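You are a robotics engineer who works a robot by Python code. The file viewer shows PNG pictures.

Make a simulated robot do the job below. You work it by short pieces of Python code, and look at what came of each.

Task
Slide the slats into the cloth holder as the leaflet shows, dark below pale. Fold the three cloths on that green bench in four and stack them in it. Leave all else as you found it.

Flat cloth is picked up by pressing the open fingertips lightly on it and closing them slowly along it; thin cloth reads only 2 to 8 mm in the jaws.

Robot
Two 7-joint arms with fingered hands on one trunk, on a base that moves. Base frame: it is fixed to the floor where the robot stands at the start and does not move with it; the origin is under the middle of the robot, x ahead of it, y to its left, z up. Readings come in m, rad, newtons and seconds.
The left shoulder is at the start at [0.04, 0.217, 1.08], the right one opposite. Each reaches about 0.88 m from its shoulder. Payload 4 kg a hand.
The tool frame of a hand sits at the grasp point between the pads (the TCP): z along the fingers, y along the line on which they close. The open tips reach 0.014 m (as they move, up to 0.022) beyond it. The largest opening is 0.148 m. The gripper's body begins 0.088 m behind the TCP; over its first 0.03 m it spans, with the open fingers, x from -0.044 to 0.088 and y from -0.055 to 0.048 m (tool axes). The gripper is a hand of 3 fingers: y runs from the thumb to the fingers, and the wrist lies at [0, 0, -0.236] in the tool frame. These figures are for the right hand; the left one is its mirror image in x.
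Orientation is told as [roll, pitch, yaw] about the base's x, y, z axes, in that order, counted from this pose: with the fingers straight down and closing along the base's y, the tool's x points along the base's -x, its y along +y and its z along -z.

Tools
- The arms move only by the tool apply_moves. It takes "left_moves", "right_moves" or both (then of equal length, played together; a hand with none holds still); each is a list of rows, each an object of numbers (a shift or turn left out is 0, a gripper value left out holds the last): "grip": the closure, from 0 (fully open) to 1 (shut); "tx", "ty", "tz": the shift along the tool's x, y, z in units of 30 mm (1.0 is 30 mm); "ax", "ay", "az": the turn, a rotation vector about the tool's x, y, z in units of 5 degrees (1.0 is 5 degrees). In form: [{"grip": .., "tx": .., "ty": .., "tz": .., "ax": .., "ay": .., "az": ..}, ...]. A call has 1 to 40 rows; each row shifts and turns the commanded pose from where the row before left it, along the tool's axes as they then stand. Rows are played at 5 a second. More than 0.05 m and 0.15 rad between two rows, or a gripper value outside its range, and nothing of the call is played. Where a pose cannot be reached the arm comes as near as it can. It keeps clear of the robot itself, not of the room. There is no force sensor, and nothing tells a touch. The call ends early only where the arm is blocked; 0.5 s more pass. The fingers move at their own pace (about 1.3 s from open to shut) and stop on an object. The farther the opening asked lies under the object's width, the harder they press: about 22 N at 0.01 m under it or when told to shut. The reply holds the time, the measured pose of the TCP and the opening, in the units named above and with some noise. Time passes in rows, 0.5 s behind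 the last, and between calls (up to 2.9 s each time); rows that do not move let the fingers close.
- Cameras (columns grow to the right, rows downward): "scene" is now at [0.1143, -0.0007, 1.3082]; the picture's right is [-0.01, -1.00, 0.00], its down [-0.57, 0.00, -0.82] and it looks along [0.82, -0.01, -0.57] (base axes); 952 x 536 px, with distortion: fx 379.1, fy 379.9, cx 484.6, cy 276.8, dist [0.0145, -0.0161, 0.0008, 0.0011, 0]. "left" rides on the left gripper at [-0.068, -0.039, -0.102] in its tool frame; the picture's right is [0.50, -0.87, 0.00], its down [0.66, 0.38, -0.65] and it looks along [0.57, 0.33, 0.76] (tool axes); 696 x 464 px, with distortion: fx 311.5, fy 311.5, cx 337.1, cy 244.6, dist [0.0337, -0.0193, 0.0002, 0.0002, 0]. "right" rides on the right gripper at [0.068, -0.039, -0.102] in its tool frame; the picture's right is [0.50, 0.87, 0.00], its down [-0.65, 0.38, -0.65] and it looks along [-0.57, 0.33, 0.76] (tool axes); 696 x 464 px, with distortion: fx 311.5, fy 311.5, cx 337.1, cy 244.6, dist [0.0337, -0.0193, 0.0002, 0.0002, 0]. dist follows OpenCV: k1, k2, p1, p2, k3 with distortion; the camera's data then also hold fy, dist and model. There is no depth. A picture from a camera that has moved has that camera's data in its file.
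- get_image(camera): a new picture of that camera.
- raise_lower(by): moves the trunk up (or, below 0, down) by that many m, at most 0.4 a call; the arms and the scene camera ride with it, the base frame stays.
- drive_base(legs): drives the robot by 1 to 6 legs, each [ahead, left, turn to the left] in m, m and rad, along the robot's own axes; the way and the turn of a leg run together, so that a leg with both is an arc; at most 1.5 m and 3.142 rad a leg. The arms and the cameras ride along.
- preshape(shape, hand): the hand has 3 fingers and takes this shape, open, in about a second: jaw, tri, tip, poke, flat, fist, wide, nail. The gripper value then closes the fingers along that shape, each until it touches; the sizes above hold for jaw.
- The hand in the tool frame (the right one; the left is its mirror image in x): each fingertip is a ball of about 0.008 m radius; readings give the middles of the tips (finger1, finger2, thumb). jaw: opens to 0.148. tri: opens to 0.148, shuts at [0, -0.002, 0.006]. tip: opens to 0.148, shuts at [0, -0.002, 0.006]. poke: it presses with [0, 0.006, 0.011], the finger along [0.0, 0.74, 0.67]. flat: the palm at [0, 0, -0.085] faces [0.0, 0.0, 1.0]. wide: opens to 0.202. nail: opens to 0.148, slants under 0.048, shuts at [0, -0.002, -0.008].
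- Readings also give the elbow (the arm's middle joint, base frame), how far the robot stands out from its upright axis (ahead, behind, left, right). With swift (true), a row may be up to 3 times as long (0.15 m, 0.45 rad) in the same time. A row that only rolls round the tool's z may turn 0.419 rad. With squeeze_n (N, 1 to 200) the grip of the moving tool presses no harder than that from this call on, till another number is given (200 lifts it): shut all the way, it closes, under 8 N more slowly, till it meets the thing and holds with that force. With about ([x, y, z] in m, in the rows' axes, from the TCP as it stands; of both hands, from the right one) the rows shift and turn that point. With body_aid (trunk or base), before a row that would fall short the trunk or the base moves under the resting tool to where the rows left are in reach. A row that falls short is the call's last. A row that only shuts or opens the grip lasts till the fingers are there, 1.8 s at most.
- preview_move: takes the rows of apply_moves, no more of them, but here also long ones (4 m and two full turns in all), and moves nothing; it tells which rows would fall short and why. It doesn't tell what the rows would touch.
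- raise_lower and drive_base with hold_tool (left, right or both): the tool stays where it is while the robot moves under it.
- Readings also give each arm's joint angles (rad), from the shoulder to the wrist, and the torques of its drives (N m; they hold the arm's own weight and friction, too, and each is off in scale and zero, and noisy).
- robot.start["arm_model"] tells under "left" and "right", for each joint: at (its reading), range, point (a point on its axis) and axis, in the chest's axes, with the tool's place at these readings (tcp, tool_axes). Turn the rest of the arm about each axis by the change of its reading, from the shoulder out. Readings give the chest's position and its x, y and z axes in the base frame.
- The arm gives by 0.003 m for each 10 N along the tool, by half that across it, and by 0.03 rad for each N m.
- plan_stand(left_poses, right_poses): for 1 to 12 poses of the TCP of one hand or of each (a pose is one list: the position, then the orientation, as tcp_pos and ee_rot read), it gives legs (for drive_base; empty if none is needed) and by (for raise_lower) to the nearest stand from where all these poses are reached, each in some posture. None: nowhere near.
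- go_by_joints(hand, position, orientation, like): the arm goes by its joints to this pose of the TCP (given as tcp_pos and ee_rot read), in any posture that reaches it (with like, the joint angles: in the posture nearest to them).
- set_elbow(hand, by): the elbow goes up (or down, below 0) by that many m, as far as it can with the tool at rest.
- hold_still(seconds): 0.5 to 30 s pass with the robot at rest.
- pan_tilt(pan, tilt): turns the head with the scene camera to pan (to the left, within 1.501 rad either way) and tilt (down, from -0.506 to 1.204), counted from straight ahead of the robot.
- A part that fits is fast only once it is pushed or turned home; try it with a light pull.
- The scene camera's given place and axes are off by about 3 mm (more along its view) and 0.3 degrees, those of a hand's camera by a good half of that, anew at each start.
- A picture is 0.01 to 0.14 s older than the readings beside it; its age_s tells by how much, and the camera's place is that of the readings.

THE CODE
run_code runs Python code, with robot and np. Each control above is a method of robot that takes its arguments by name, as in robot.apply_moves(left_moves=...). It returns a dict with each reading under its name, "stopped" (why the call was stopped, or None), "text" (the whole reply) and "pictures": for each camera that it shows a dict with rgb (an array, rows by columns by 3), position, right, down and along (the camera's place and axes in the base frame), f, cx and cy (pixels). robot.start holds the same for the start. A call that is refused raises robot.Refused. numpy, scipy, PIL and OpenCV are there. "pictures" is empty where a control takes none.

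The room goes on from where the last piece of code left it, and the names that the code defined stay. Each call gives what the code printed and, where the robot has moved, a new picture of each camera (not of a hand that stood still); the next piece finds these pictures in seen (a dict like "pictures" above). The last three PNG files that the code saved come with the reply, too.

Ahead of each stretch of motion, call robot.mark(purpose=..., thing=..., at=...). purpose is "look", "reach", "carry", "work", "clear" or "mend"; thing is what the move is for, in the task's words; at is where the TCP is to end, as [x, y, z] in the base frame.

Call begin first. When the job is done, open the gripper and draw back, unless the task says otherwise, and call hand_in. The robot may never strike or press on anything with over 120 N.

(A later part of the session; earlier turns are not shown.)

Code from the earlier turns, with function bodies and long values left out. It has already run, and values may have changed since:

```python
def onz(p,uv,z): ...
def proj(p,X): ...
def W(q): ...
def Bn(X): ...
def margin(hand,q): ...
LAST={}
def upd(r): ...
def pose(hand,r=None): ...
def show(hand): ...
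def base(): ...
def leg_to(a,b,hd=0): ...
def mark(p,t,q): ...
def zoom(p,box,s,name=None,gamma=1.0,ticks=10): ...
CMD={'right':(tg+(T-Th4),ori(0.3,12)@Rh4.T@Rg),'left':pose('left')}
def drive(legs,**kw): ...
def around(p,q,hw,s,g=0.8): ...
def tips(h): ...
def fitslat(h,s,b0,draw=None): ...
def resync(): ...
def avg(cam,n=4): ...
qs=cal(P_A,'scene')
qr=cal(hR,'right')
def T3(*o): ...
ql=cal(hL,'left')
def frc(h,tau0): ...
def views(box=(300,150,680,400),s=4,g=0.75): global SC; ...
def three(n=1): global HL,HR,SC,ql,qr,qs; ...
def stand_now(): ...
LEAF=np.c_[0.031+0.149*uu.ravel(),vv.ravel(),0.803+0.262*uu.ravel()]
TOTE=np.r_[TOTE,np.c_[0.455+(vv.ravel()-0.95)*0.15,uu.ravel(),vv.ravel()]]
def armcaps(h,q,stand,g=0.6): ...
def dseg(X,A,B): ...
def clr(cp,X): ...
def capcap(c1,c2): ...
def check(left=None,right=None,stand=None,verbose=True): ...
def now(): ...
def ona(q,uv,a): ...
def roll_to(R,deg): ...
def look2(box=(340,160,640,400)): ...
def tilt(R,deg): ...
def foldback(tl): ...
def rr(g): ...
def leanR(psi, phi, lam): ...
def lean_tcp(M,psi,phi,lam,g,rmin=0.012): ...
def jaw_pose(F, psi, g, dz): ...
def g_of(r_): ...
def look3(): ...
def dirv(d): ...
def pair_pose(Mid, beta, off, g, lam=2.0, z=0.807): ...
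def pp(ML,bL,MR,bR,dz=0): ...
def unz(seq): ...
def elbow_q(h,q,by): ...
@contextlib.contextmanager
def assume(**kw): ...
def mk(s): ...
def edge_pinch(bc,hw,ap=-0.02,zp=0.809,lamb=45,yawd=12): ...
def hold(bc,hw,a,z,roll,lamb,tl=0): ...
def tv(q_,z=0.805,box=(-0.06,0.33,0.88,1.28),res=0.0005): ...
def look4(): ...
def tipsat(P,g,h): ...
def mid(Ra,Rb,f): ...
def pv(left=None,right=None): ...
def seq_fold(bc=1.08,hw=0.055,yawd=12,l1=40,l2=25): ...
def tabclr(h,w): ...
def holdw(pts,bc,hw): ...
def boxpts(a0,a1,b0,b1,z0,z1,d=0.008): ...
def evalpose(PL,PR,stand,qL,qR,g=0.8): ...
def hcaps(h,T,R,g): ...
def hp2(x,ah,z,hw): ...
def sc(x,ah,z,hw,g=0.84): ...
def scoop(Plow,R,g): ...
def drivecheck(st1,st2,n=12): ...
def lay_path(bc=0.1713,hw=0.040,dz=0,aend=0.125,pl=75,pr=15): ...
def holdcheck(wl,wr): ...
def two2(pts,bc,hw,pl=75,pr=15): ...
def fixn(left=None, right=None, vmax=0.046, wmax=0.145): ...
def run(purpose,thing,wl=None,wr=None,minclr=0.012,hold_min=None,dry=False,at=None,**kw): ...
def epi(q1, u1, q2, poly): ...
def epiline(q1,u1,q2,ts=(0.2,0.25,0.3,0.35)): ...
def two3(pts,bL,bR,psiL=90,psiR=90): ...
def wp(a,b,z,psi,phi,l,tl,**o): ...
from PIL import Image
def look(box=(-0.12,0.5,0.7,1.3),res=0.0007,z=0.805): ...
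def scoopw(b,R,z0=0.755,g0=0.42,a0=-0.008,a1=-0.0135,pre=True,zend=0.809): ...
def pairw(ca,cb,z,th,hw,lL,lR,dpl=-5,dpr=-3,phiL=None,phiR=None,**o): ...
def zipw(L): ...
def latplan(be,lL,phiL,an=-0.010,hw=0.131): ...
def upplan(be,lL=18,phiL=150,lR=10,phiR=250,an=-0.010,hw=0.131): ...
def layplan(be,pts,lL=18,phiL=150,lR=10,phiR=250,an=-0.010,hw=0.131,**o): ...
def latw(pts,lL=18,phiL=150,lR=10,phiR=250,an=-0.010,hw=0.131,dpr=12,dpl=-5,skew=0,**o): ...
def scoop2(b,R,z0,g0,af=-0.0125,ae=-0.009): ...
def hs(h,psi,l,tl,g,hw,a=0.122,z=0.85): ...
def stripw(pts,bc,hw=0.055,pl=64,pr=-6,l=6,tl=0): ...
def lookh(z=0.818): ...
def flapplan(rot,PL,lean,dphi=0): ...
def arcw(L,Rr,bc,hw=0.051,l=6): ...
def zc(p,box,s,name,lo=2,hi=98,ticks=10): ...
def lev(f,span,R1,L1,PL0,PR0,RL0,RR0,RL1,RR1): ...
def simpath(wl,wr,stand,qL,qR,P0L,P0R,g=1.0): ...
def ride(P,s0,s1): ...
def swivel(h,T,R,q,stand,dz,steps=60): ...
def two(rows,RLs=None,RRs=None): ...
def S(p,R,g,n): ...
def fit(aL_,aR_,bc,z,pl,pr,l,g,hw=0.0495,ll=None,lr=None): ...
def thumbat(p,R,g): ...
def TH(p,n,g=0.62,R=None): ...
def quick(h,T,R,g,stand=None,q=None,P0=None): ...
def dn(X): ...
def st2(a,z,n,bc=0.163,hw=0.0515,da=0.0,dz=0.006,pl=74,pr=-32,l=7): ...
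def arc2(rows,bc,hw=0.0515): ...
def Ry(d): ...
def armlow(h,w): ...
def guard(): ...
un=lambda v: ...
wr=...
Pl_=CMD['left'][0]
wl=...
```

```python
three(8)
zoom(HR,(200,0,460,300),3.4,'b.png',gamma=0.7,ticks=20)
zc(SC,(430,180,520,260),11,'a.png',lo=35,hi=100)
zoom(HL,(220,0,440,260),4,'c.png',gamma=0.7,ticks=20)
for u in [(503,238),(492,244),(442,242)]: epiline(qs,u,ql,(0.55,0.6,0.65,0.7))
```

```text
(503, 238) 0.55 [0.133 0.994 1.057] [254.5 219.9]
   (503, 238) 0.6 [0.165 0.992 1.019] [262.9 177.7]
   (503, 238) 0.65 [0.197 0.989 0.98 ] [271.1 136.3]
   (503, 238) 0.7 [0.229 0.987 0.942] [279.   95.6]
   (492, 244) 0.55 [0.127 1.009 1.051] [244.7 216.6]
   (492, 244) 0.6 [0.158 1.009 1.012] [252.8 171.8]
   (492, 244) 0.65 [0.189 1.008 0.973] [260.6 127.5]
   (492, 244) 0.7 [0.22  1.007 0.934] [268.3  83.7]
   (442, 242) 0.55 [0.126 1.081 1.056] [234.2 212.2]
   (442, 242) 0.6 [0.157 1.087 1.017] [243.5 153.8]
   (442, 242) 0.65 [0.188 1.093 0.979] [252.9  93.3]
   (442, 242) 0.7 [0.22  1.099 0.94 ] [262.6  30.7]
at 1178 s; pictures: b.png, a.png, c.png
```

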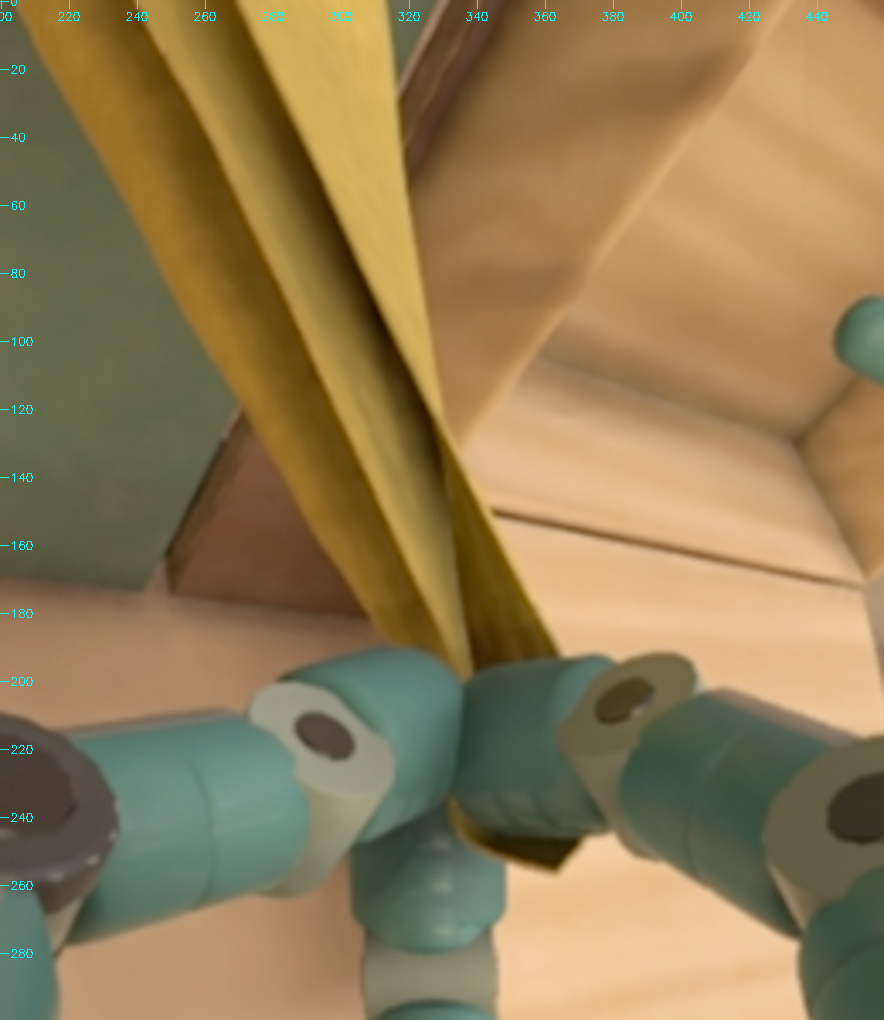

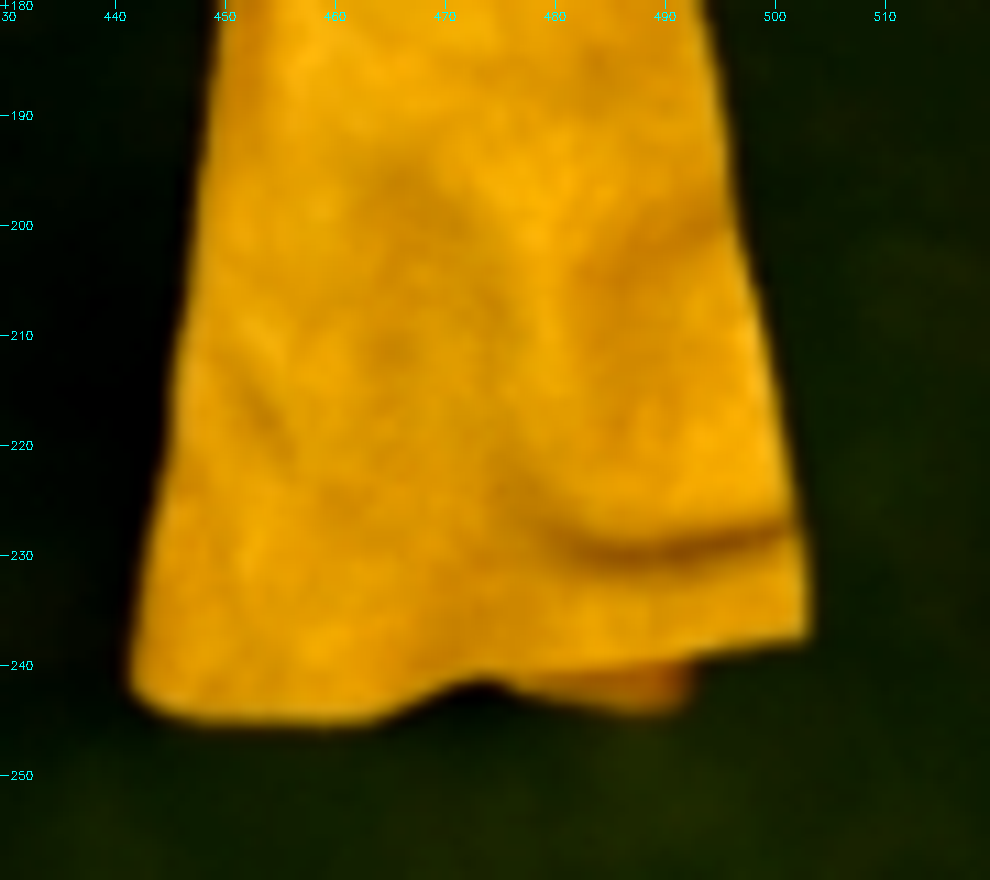

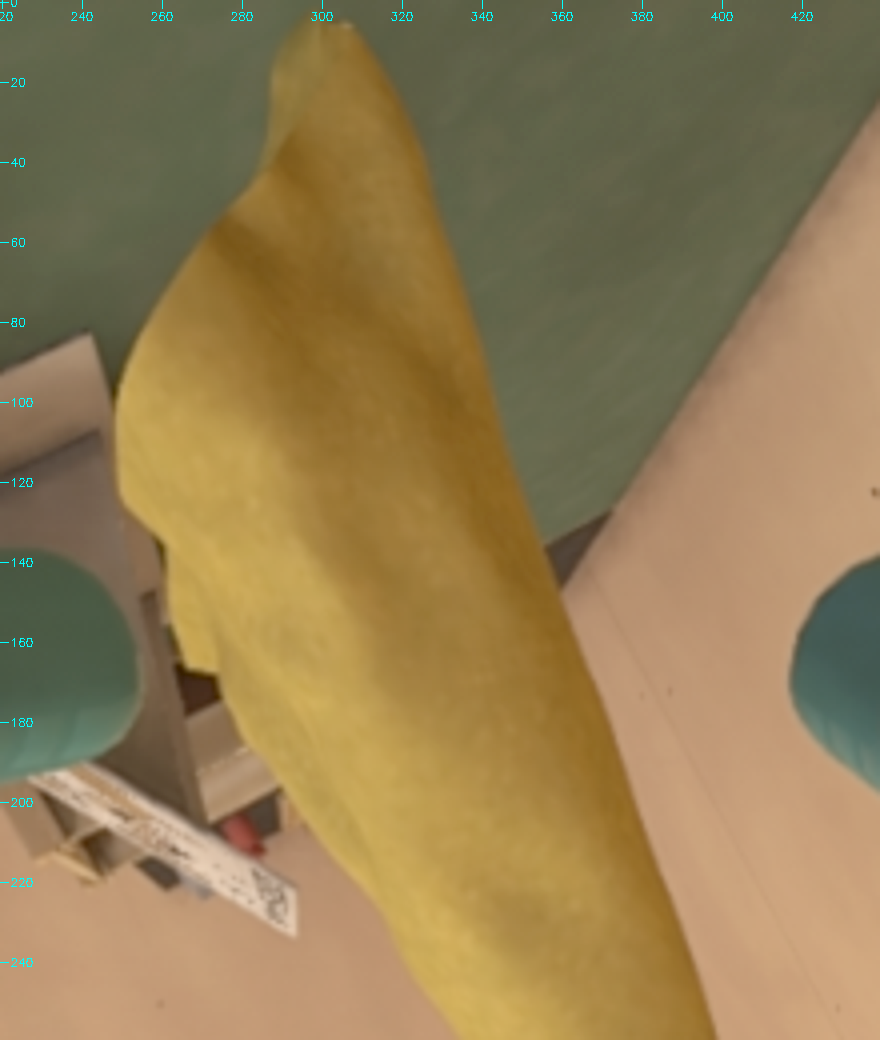

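```python
import inspect
try:
    print(guard())
except Exception as e: print('guard',e)
show('left'); show('right')
three(1)
```

```text
None
left [0.1736 1.2322 1.1089] [ -7.67  57.53 110.68] gap 0.0734 q [ 1.64  1.28 -1.81  2.05 -1.22  0.55  0.68]
right [0.2141 1.0317 1.2696] [ 29.39 -12.83  -3.74] gap 0.0092 q [ 1.69  0.37 -1.1   1.64  2.2  -1.84  0.33]
at 1178 s; pictures: none, as the robot has not moved
```

```python
Image.fromarray(SC['rgb']).save('a.png');Image.fromarray(HL['rgb']).save('b.png');Image.fromarray(HR['rgb']).save('c.png')
print(stand_now(), base())
```

```text
(np.float64(-0.31218599633040817), np.float64(1.0140488871226623), np.float64(1.282), np.float64(0.5583690062994684)) [-0.3193  1.0131  0.0097]
at 1178 s; pictures: a.png, b.png, c.png
```

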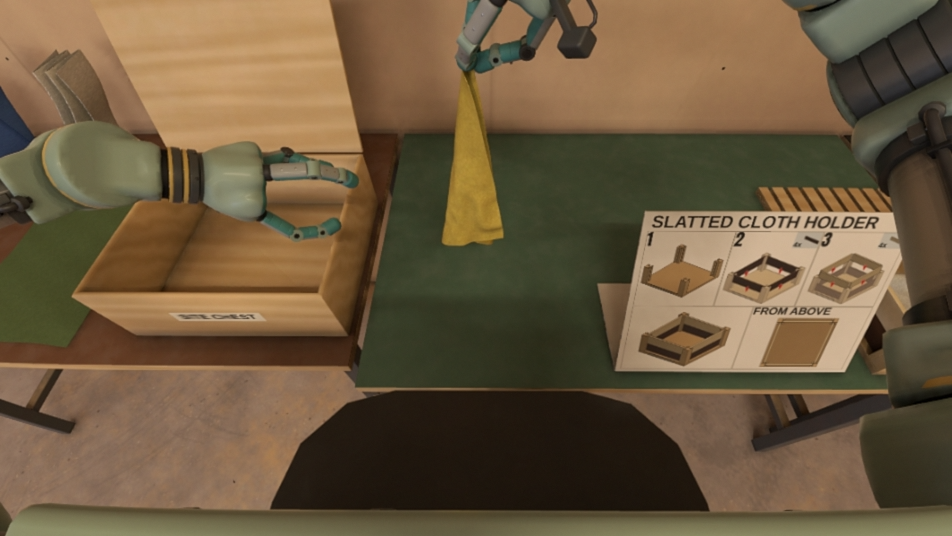

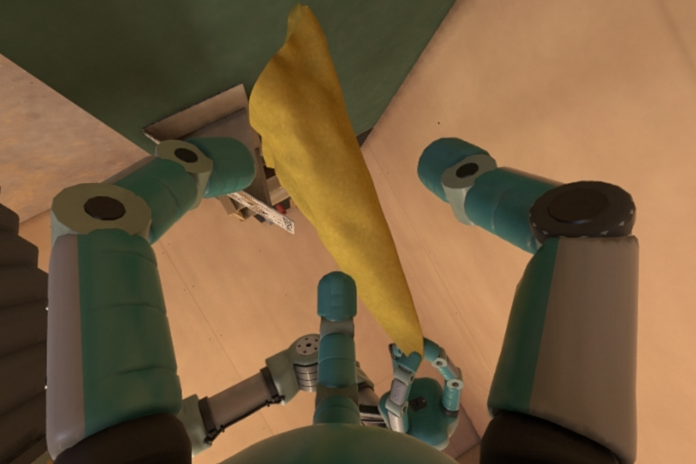

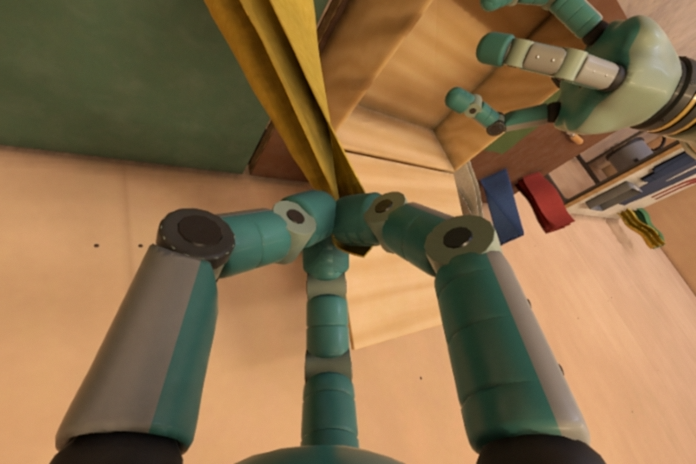

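```python
three(4)
zc(SC,(425,40,535,260),5,'a.png');zc(HL,(220,0,450,370),2.8,'b.png');zc(HR,(190,0,410,270),4,'c.png')
```

```text
at 1178 s; pictures: a.png, b.png, c.png
```

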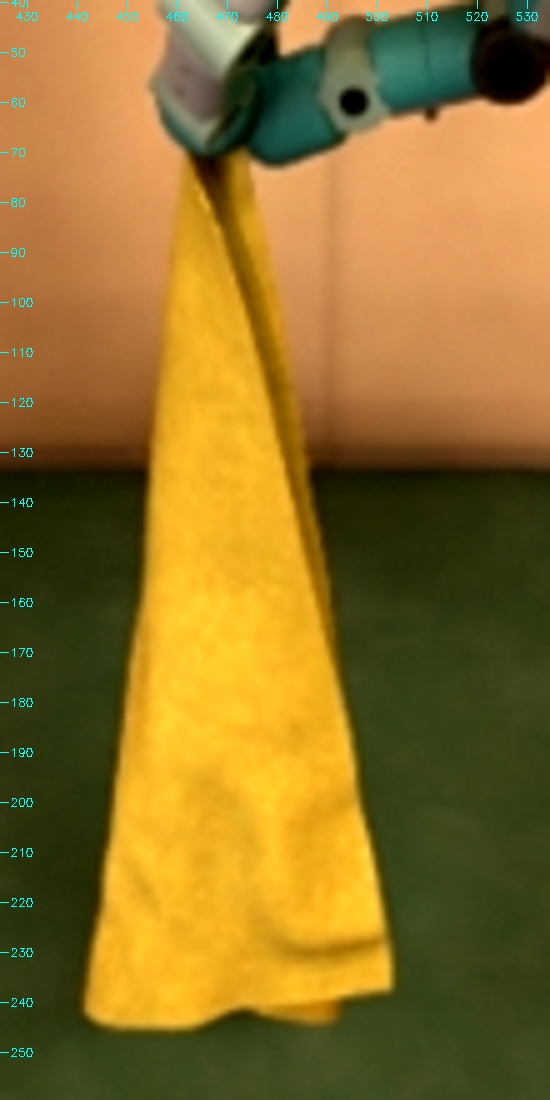

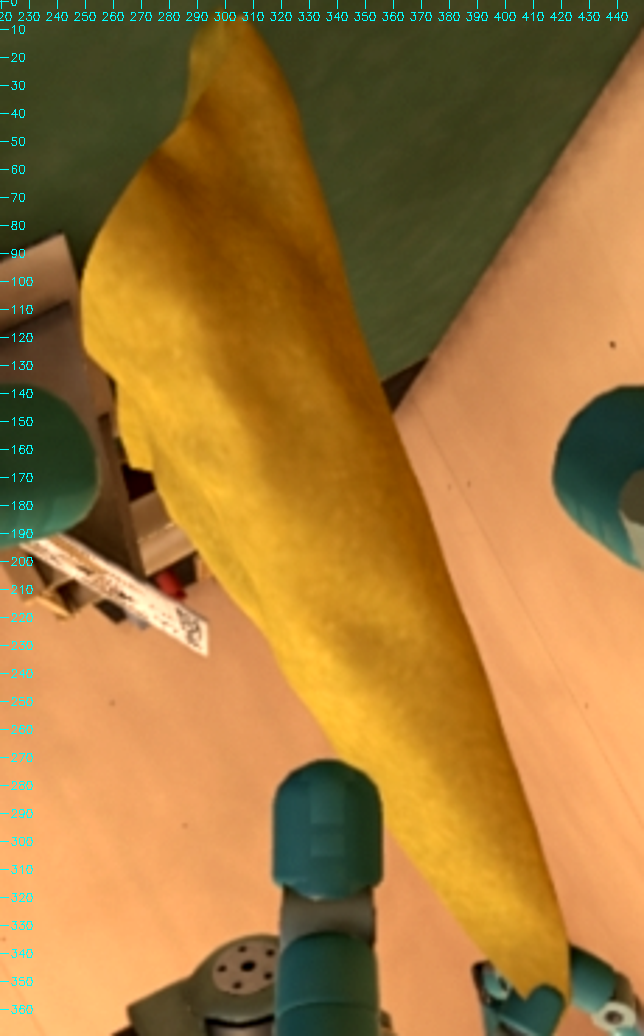

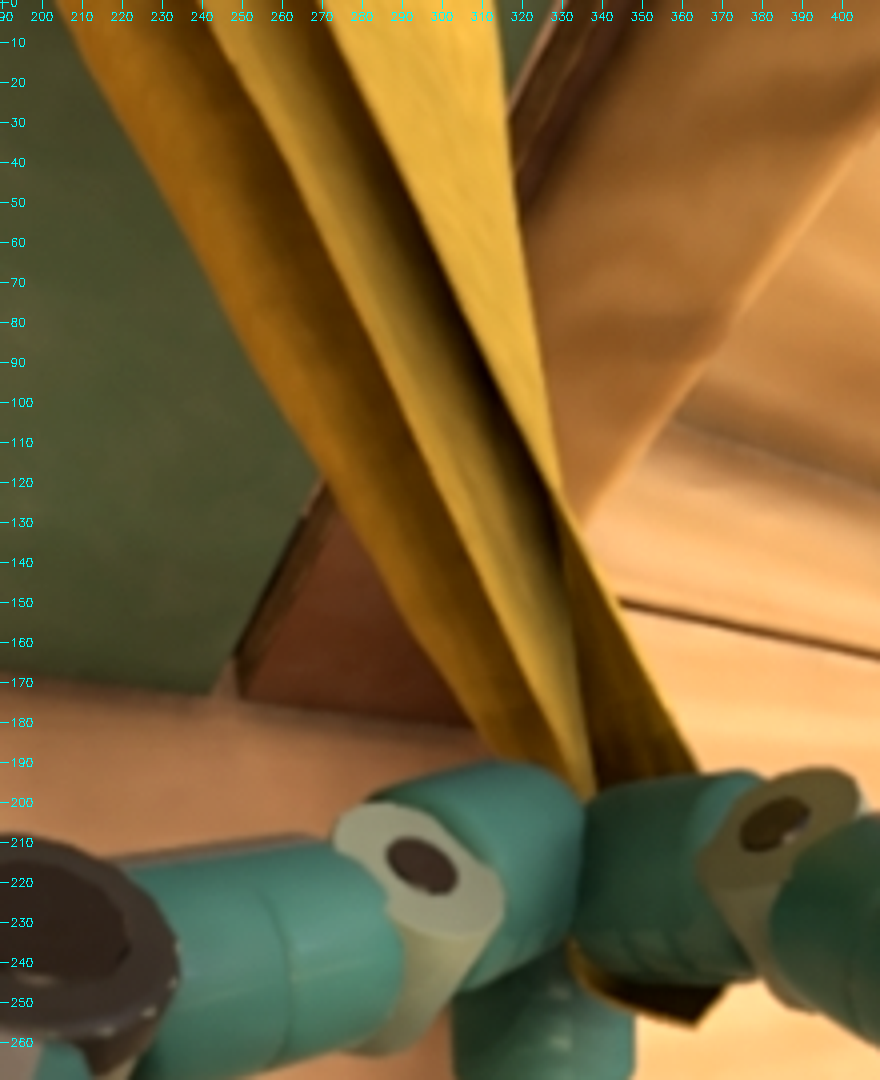

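```python
st=stand_now();st2_=(st[0]-0.082,st[1]-0.048,st[2],0.0)
print(drivecheck(st,st2_))
dlt=np.array([-0.082,-0.048,0])
PRr=(CMD['right'][0]+dlt,CMD['right'][1]);PLl=(CMD['left'][0]+dlt,CMD['left'][1])
for T,ps,ph,lm in [((0.14,1.0,1.27),-140,245,32),((0.14,1.0,1.27),-140,245,20),((0.14,1.0,1.26),-140,235,15),((0.14,1.0,1.26),-130,235,10)]:
    q=np.array(LAST['right_joint angles']);P=PRr
    for f in (0.5,1):
        P1=(PRr[0]*(1-f)+np.array(T)*f,leanR(ps*f,245+(ph-245)*f,32+(lm-32)*f));q,e,c=quick('right',*P1,1.0,stand=st2_,q=q,P0=P);P=P1
    print(T,ps,ph,lm,q.round(2),round(e,4),margin('right',q).min().round(2),clr(c,LEAF).round(3))
for ph in (120,130,140,150):
  for lm in (60,70):
    q,e,c=quick('left',np.array([0.14,1.06,1.02]),leanR(ph+60,ph,lm),0.7,stand=st2_,P0=PLl)
    print(ph,lm,q.round(2),round(e,4),margin('left',q).min().round(2),clr(c,TOTE).round(3))
```

```text
[0.225 0.121 0.474]
(0.14, 1.0, 1.27) -140 245 32 [ 1.98  0.38 -1.59  1.56  2.29 -1.35  2.46] 0.0 0.54 0.258
(0.14, 1.0, 1.27) -140 245 20 [ 2.08  0.24 -1.74  1.37  2.53 -1.54  2.43] 0.0 0.33 0.269
(0.14, 1.0, 1.26) -140 235 15 [ 2.11  0.18 -1.79  1.33  2.55 -1.6   2.45] 0.0 0.31 0.267
(0.14, 1.0, 1.26) -130 235 10 [ 2.11  0.11 -1.81  1.22  2.65 -1.72  2.28] 0.0 0.22 0.269
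120 60 [ 1.73  0.77 -2.33  1.91 -1.12 -0.16  2.18] 0.0 0.23 0.127
120 70 [ 1.25  0.93 -1.74  1.88 -0.72  0.03  1.42] 0.0 0.64 0.101
130 60 [ 0.96  0.89 -1.26  2.03 -2.49  0.66  2.85] 0.0001 0.16 0.138
130 70 [ 1.55  0.84 -2.21  2.01 -0.68 -0.49  1.83] 0.0 0.35 0.118
140 60 [ 0.73  0.79 -0.97  2.13 -2.82  0.99  2.89] 0.0 0.04 0.151
140 70 [ 1.56  0.78 -2.26  2.11 -0.33 -0.82  1.75] 0.0 0.31 0.135
150 60 [ 0.72  0.78 -0.91  2.11 -2.8   1.06  2.91] 0.0406 0.06 0.146
150 70 [ 0.1   0.18 -0.09  2.15 -2.8   1.24  1.98] 0.0451 0.06 0.129
at 1178 s; pictures: none, as the robot has not moved
```

```python
mark('carry','yellow cloth',CMD['right'][0]+dlt)
drive([leg_to(-0.401,0.965,0)])
PR0,RR0=CMD['right'];PL0,RL0=CMD['left']
PRt=np.array([0.14,1.0,1.27]);PLt=np.array([0.07,1.15,1.06]);RLt=leanR(185,128,68)
wr=[(PR0*(1-f)+PRt*f,leanR(-140*f,245,32-10*f),dict(n=6)) for f in (1/3,2/3,1)]
wl=[(PL0*(1-f)+PLt*f,mid(RL0,RLt,f),dict(n=6,g=0.5+0.1*f)) for f in (1/3,2/3,1)]
ok=run('reach','yellow cloth',wl,wr,at=PLt)
if ok:
    upd(robot.hold_still(seconds=1.5));three(3)
Image.fromarray(SC['rgb']).save('a.png');Image.fromarray(HL['rgb']).save('b.png');Image.fromarray(HR['rgb']).save('c.png')
```

```text
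base [-0.4006  0.9649 -0.0033] -0.2
18 rows; min {'L-tote': (0.1, 17), 'L-leaf': (0.347, 17), 'R-leaf': (0.246, 0), 'R-tote': (0.406, 17), 'L-R': (0.181, 1), 'ikL': (-0.0, 5), 'ikR': (-0.0, 13), 'jmL': (0.278, 17), 'jmR': (0.371, 17)} q [ 1.72  1.23 -2.29  2.22 -0.88 -0.19  1.7 ] [ 2.07  0.26 -1.71  1.41  2.49 -1.5   2.43]
left [0.0706 1.1511 1.0585] [  64.     30.35 -155.9 ] gap 0.0593 q [ 1.75  1.23 -2.31  2.22 -0.86 -0.19  1.69]
   err mm [ 0.6  1.1 -1.5] deg [ 0.23  0.08 -0.09]
right [0.1386 0.9984 1.27  ] [  -9.58   19.96 -141.53] gap 0.0085 q [ 2.09  0.27 -1.71  1.43  2.49 -1.5   2.44]
   err mm [-1.4 -1.6 -0. ] deg [-0.02 -0.15  0.13]
at 1193 s; pictures: scene, right, left, a.png, b.png, c.png
```

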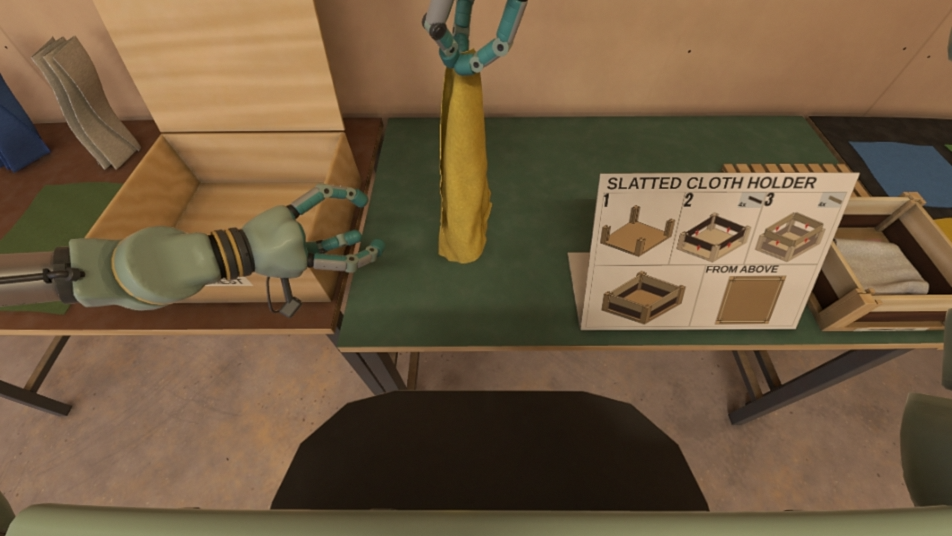

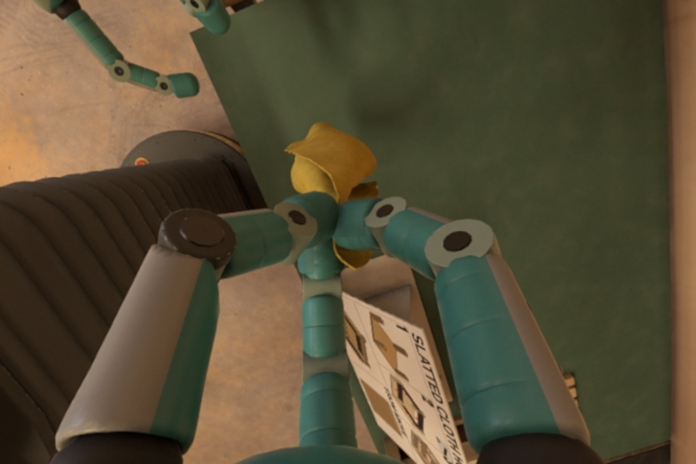

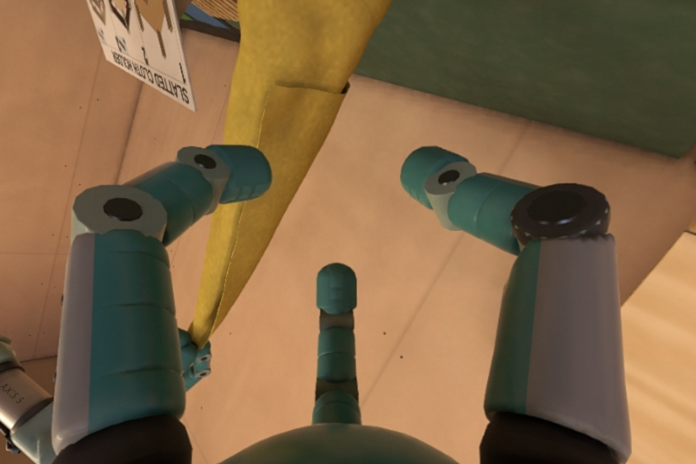

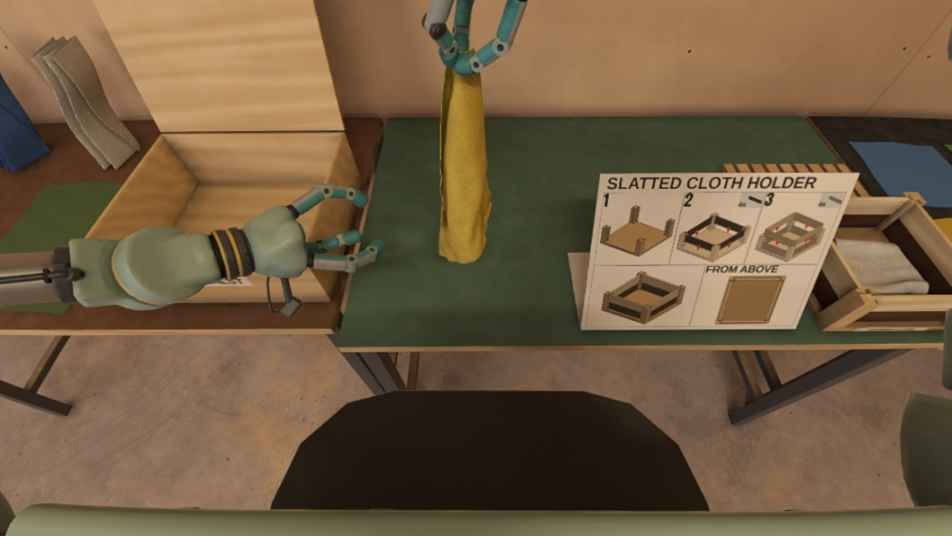

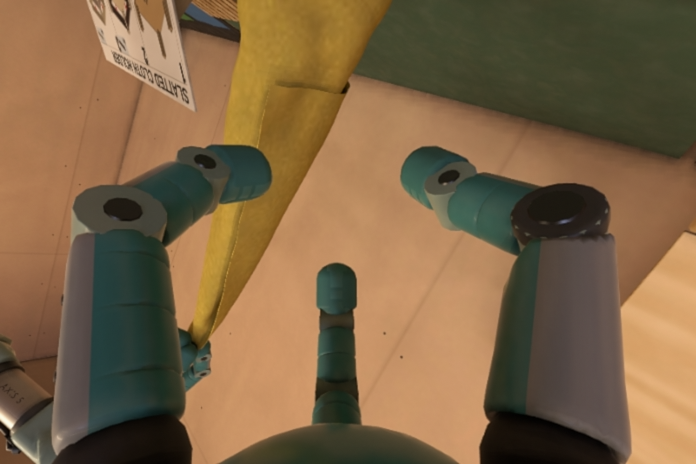

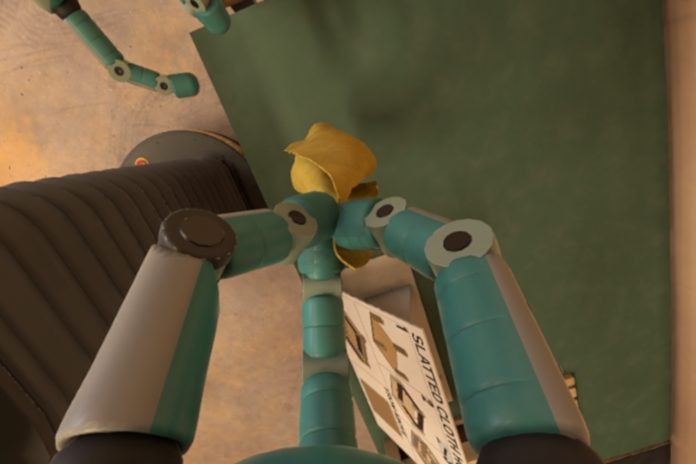

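```python
zc(SC,(420,130,510,275),7,'a.png');zc(HL,(215,0,400,200),5,'b.png');zc(HR,(270,110,400,220),8,'c.png')
```

```text
at 1193 s; pictures: a.png, b.png, c.png
```

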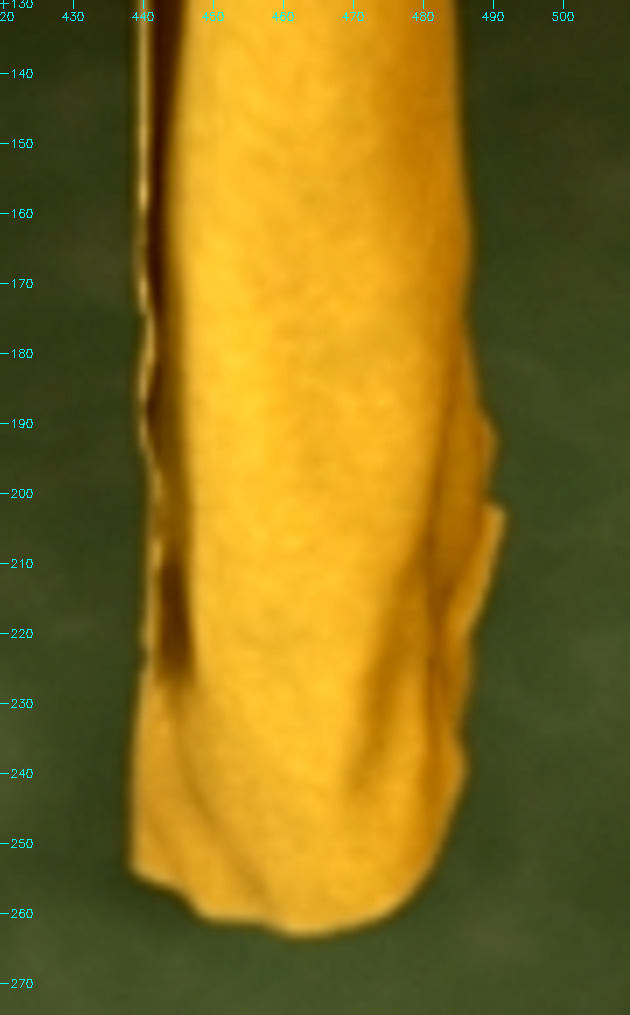

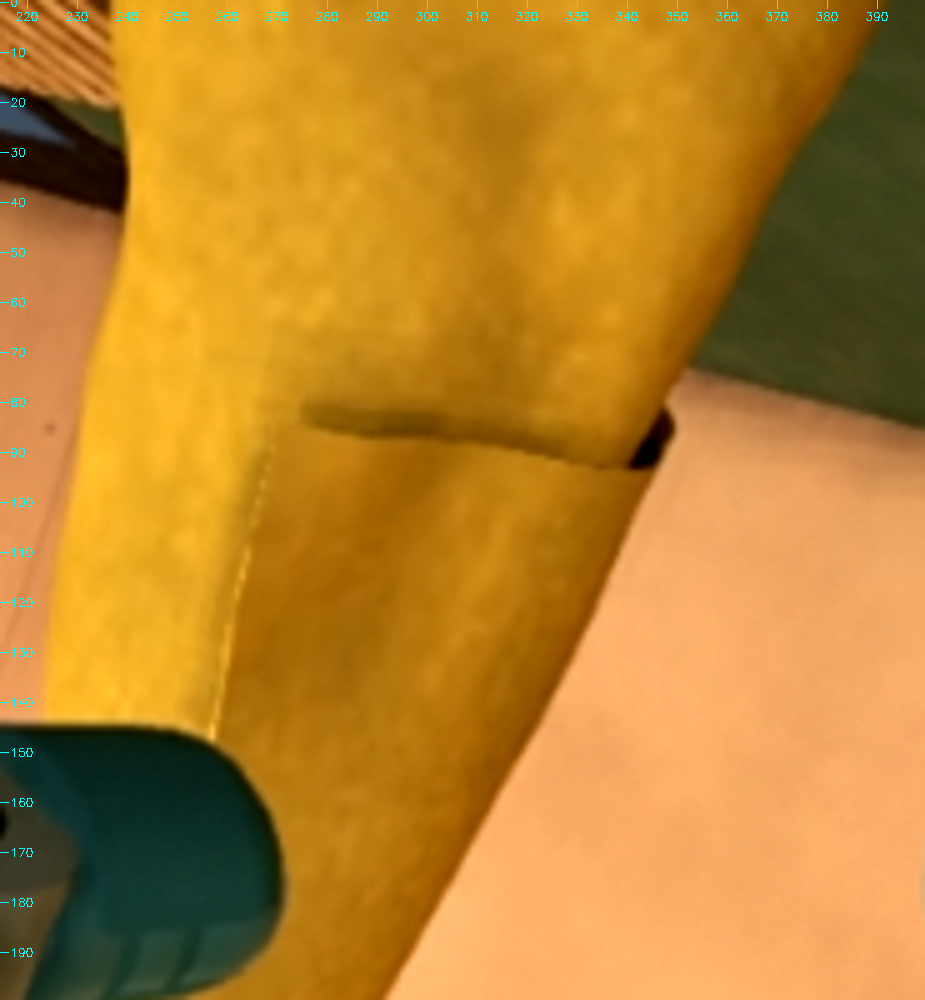

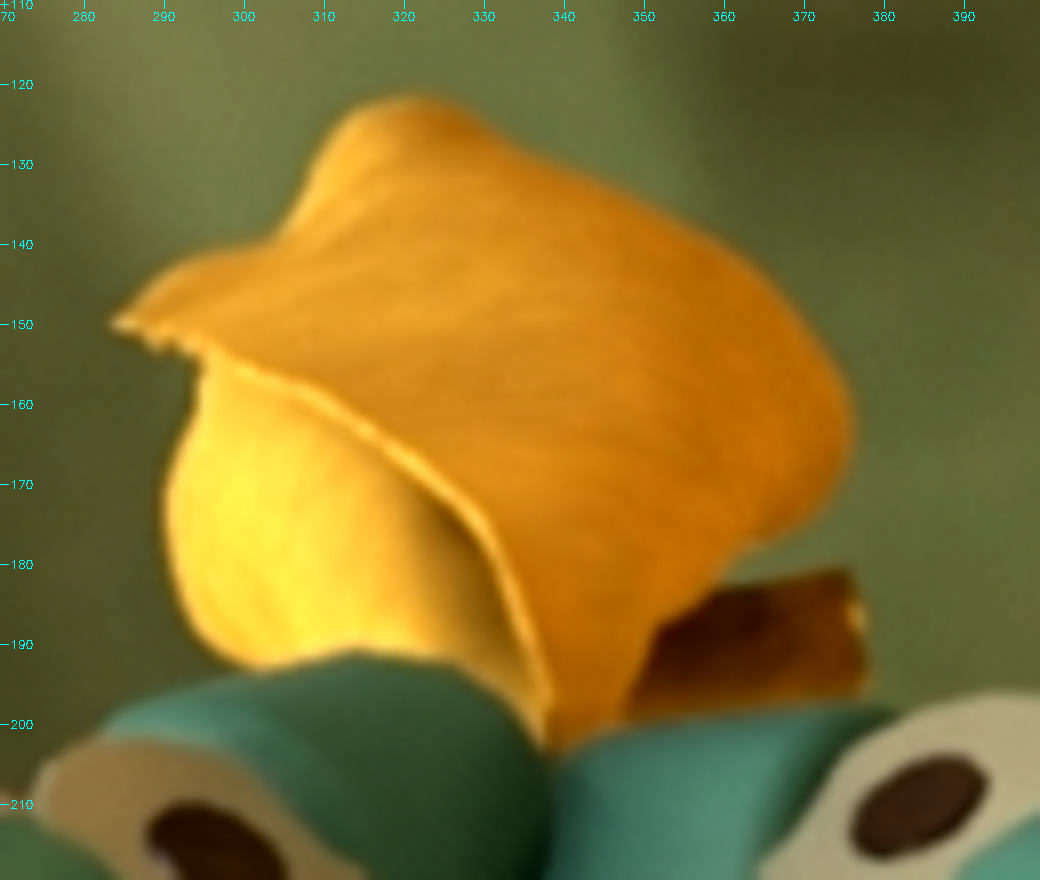

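```python
C,e=T3((ql,(270,83)),(qr,(283.5,150)));print(C,e,proj(qs,W(C)), np.linalg.norm(C-pose('right')[0]))
polyR=[(283.5,150),(291,143),(303,140),(330,130),(345,134),(362,142),(372,153),(376,163),(372,174)]
for u in [(280,85),(290,86.5),(300,87),(320,90),(335,93),(346,93),(349.5,86)]:
    print(u,epi(ql,u,qr,polyR))
polyH=[(283.5,150),(295,154),(310,160),(322,168),(330,175),(335,186),(338,200)]
for u in [(266,100),(261,125),(257,147),(239,203),(225,270)]:
    print(u,epi(ql,u,qr,polyH),epi(ql,u,qs,[(442,240),(441,200),(440,170),(440,130),(443,100),(446,75)]))
# lobe outline from above
for u in [(295,155),(292,165),(290,175),(294,188),(303,193),(322,121),(310,130),(376,181)]:
    print(u,[Bn(onz(qr,u,z)).round(3) for z in (0.99,0.93)])
```

```text
[0.0973 1.0366 1.0117] [array([-0., -0.]), array([ 0., -0.])] [442.3987 234.5872] 0.2651290589779891
(280, 85) (array([0.1032, 1.0387, 1.0097]), np.float64(0.2))
(290, 86.5) (array([0.1094, 1.0405, 1.0074]), np.float64(0.1))
(300, 87) (array([0.1177, 1.0398, 1.0041]), np.float64(0.1))
(320, 90) (array([0.1358, 1.039 , 0.9981]), np.float64(0.1))
(335, 93) (array([0.1969, 0.9918, 0.9838]), np.float64(0.1))
(346, 93) (array([0.1878, 1.0137, 0.9829]), np.float64(0.2))
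(349.5, 86) (array([0.1894, 1.0127, 0.9762]), np.float64(0.4))
(266, 100) (array([0.0991, 1.036 , 1.0219]), np.float64(0.1)) (array([0.0986, 1.0368, 1.0219]), np.float64(0.1))
(261, 125) (array([0.1032, 1.0343, 1.0375]), np.float64(0.1)) (array([0.102 , 1.0359, 1.0375]), np.float64(0.0))
(257, 147) (array([0.1076, 1.0322, 1.0524]), np.float64(0.1)) (array([0.1056, 1.0351, 1.0521]), np.float64(0.1))
(239, 203) (array([0.1413, 0.9895, 1.1096]), np.float64(0.1)) (array([0.1101, 1.0319, 1.0957]), np.float64(0.1))
(225, 270) (array([0.1201, 1.032 , 1.1546]), np.float64(0.0)) (array([0.1231, 1.0282, 1.1571]), np.float64(0.3))
(295, 155) [array([0.105, 1.027, 0.99 ]), array([0.099, 1.026, 0.93 ])]
(292, 165) [array([0.097, 1.017, 0.99 ]), array([0.09 , 1.014, 0.93 ])]
(290, 175) [array([0.09 , 1.006, 0.99 ]), array([0.082, 1.002, 0.93 ])]
(294, 188) [array([0.089, 0.99 , 0.99 ]), array([0.08 , 0.983, 0.93 ])]
(303, 193) [array([0.097, 0.98 , 0.99 ]), array([0.089, 0.972, 0.93 ])]
(322, 121) [array([0.151, 1.052, 0.99 ]), array([0.151, 1.054, 0.93 ])]
(310, 130) [array([0.133, 1.047, 0.99 ]), array([0.131, 1.049, 0.93 ])]
(376, 181) [array([0.19 , 0.962, 0.99 ]), array([0.196, 0.951, 0.93 ])]
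at 1193 s; pictures: none, as the robot has not moved
```

```python
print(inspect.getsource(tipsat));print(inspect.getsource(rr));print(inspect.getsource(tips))
RLp=leanR(200,142,70)
print(tipsat('left',np.zeros(3),RLp,0.68) if True else '')
```

```text
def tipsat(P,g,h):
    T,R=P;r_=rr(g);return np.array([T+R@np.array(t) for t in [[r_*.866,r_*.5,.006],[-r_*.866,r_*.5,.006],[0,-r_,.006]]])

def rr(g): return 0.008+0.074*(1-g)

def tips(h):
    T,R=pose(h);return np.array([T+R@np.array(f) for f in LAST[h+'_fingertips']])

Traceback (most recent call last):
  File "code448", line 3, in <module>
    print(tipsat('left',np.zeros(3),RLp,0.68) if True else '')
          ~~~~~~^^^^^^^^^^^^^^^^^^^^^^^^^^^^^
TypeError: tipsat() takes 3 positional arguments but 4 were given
at 1193 s; pictures: none, as the robot has not moved
```

```python
RLp=leanR(200,142,70)
def tcp_for(Pin,g,R=None):
    R=RLp if R is None else R
    t=tipsat((np.zeros(3),R),g,'left');i=np.argmin(t@np.array([0.6,0.8,0]));return np.array(Pin)-t[i]
print(tipsat((np.zeros(3),RLp),0.68,'left').round(4))
P1=tcp_for((0.055,1.028,1.034),0.68);P2=tcp_for((0.078,1.026,1.028),0.68);P3=tcp_for((0.114,1.027,1.023),0.68);P4=tcp_for((0.116,1.029,1.023),1.0)
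print(P1,P2,P3,P4)
for P,g in((P2,.68),(P3,.68),(P4,1)): print(tipsat((P,RLp),g,'left').round(4))
wl=[(P1,RLp,dict(n=5,g=0.68)),(P2,RLp,dict(n=2,g=0.68))]
run('reach','yellow cloth',wl+[(P3,RLp,dict(n=3)),(P4,RLp,dict(n=3,g=1.0))],None,dry=True)
```

```text
[[ 0.0211  0.0024  0.0242]
 [-0.0153 -0.0282 -0.0031]
 [ 0.0075  0.0154 -0.0273]]
[0.0703 1.0562 1.0371] [0.0933 1.0542 1.0311] [0.1293 1.0552 1.0261] [0.1166 1.0387 1.0253]
[[0.1145 1.0565 1.0553]
 [0.078  1.026  1.028 ]
 [0.1009 1.0696 1.0038]]
[[0.1505 1.0575 1.0503]
 [0.114  1.027  1.023 ]
 [0.1369 1.0706 0.9988]]
[[0.1252 1.0367 1.0299]
 [0.116  1.029  1.023 ]
 [0.1218 1.04   1.0169]]
13 rows; min {'L-tote': (0.111, 0), 'L-leaf': (0.235, 9), 'R-leaf': (0.273, 0), 'R-tote': (0.41, 0), 'L-R': (0.174, 7), 'ikL': (-0.0, 10), 'ikR': (0.0, 0), 'jmL': (0.119, 1), 'jmR': (0.373, 0)} q [ 1.58  0.71 -2.3   2.22 -0.18 -1.06  1.75] [ 2.09  0.27 -1.71  1.43  2.49 -1.5   2.44]
dry ok
at 1193 s; pictures: scene
```

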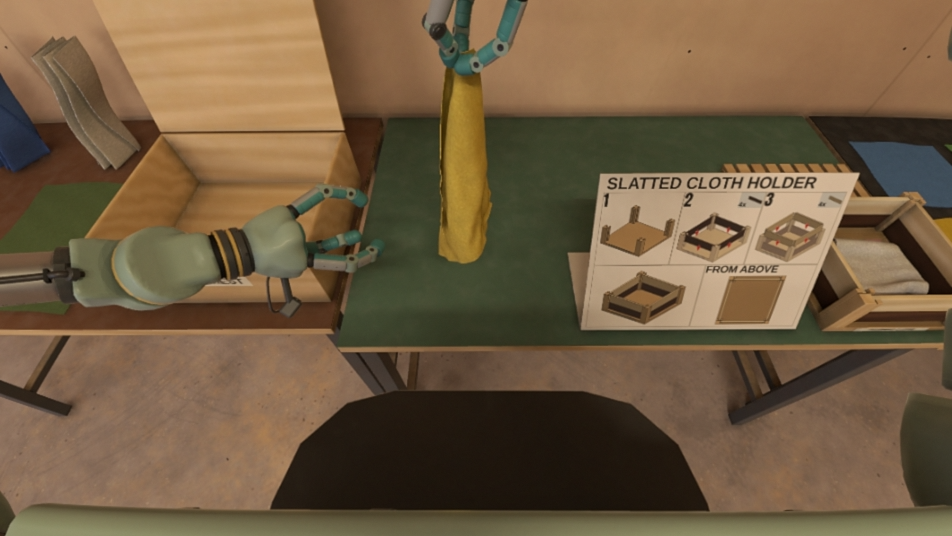

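```python
run('reach','yellow cloth',wl,None,at=P3)
print(tips('left').round(4))
zc(SC,(380,130,510,290),6,'a.png');zc(HL,(200,40,460,300),4,'b.png');zc(HR,(230,80,400,220),6,'c.png')
```

```text
7 rows; min {'L-tote': (0.111, 0), 'L-leaf': (0.241, 6), 'R-leaf': (0.273, 0), 'R-tote': (0.41, 0), 'L-R': (0.175, 6), 'ikL': (-0.0, 1), 'ikR': (0.0, 0), 'jmL': (0.119, 1), 'jmR': (0.373, 0)} q [ 1.59  0.77 -2.33  2.31 -0.2  -1.09  1.73] [ 2.09  0.27 -1.71  1.43  2.49 -1.5   2.44]
left [0.0931 1.0554 1.0283] [  66.17   29.87 -140.53] gap 0.047 q [ 1.47  0.86 -2.15  2.32 -0.14 -1.02  1.53]
   err mm [-0.2  1.2 -2.8] deg [ 0.41  0.33 -0.16]
[[0.0773 1.0276 1.0258]
 [0.1147 1.0565 1.0528]
 [0.1008 1.071  1.0016]]
at 1196 s; pictures: scene, left, a.png, b.png, c.png
```

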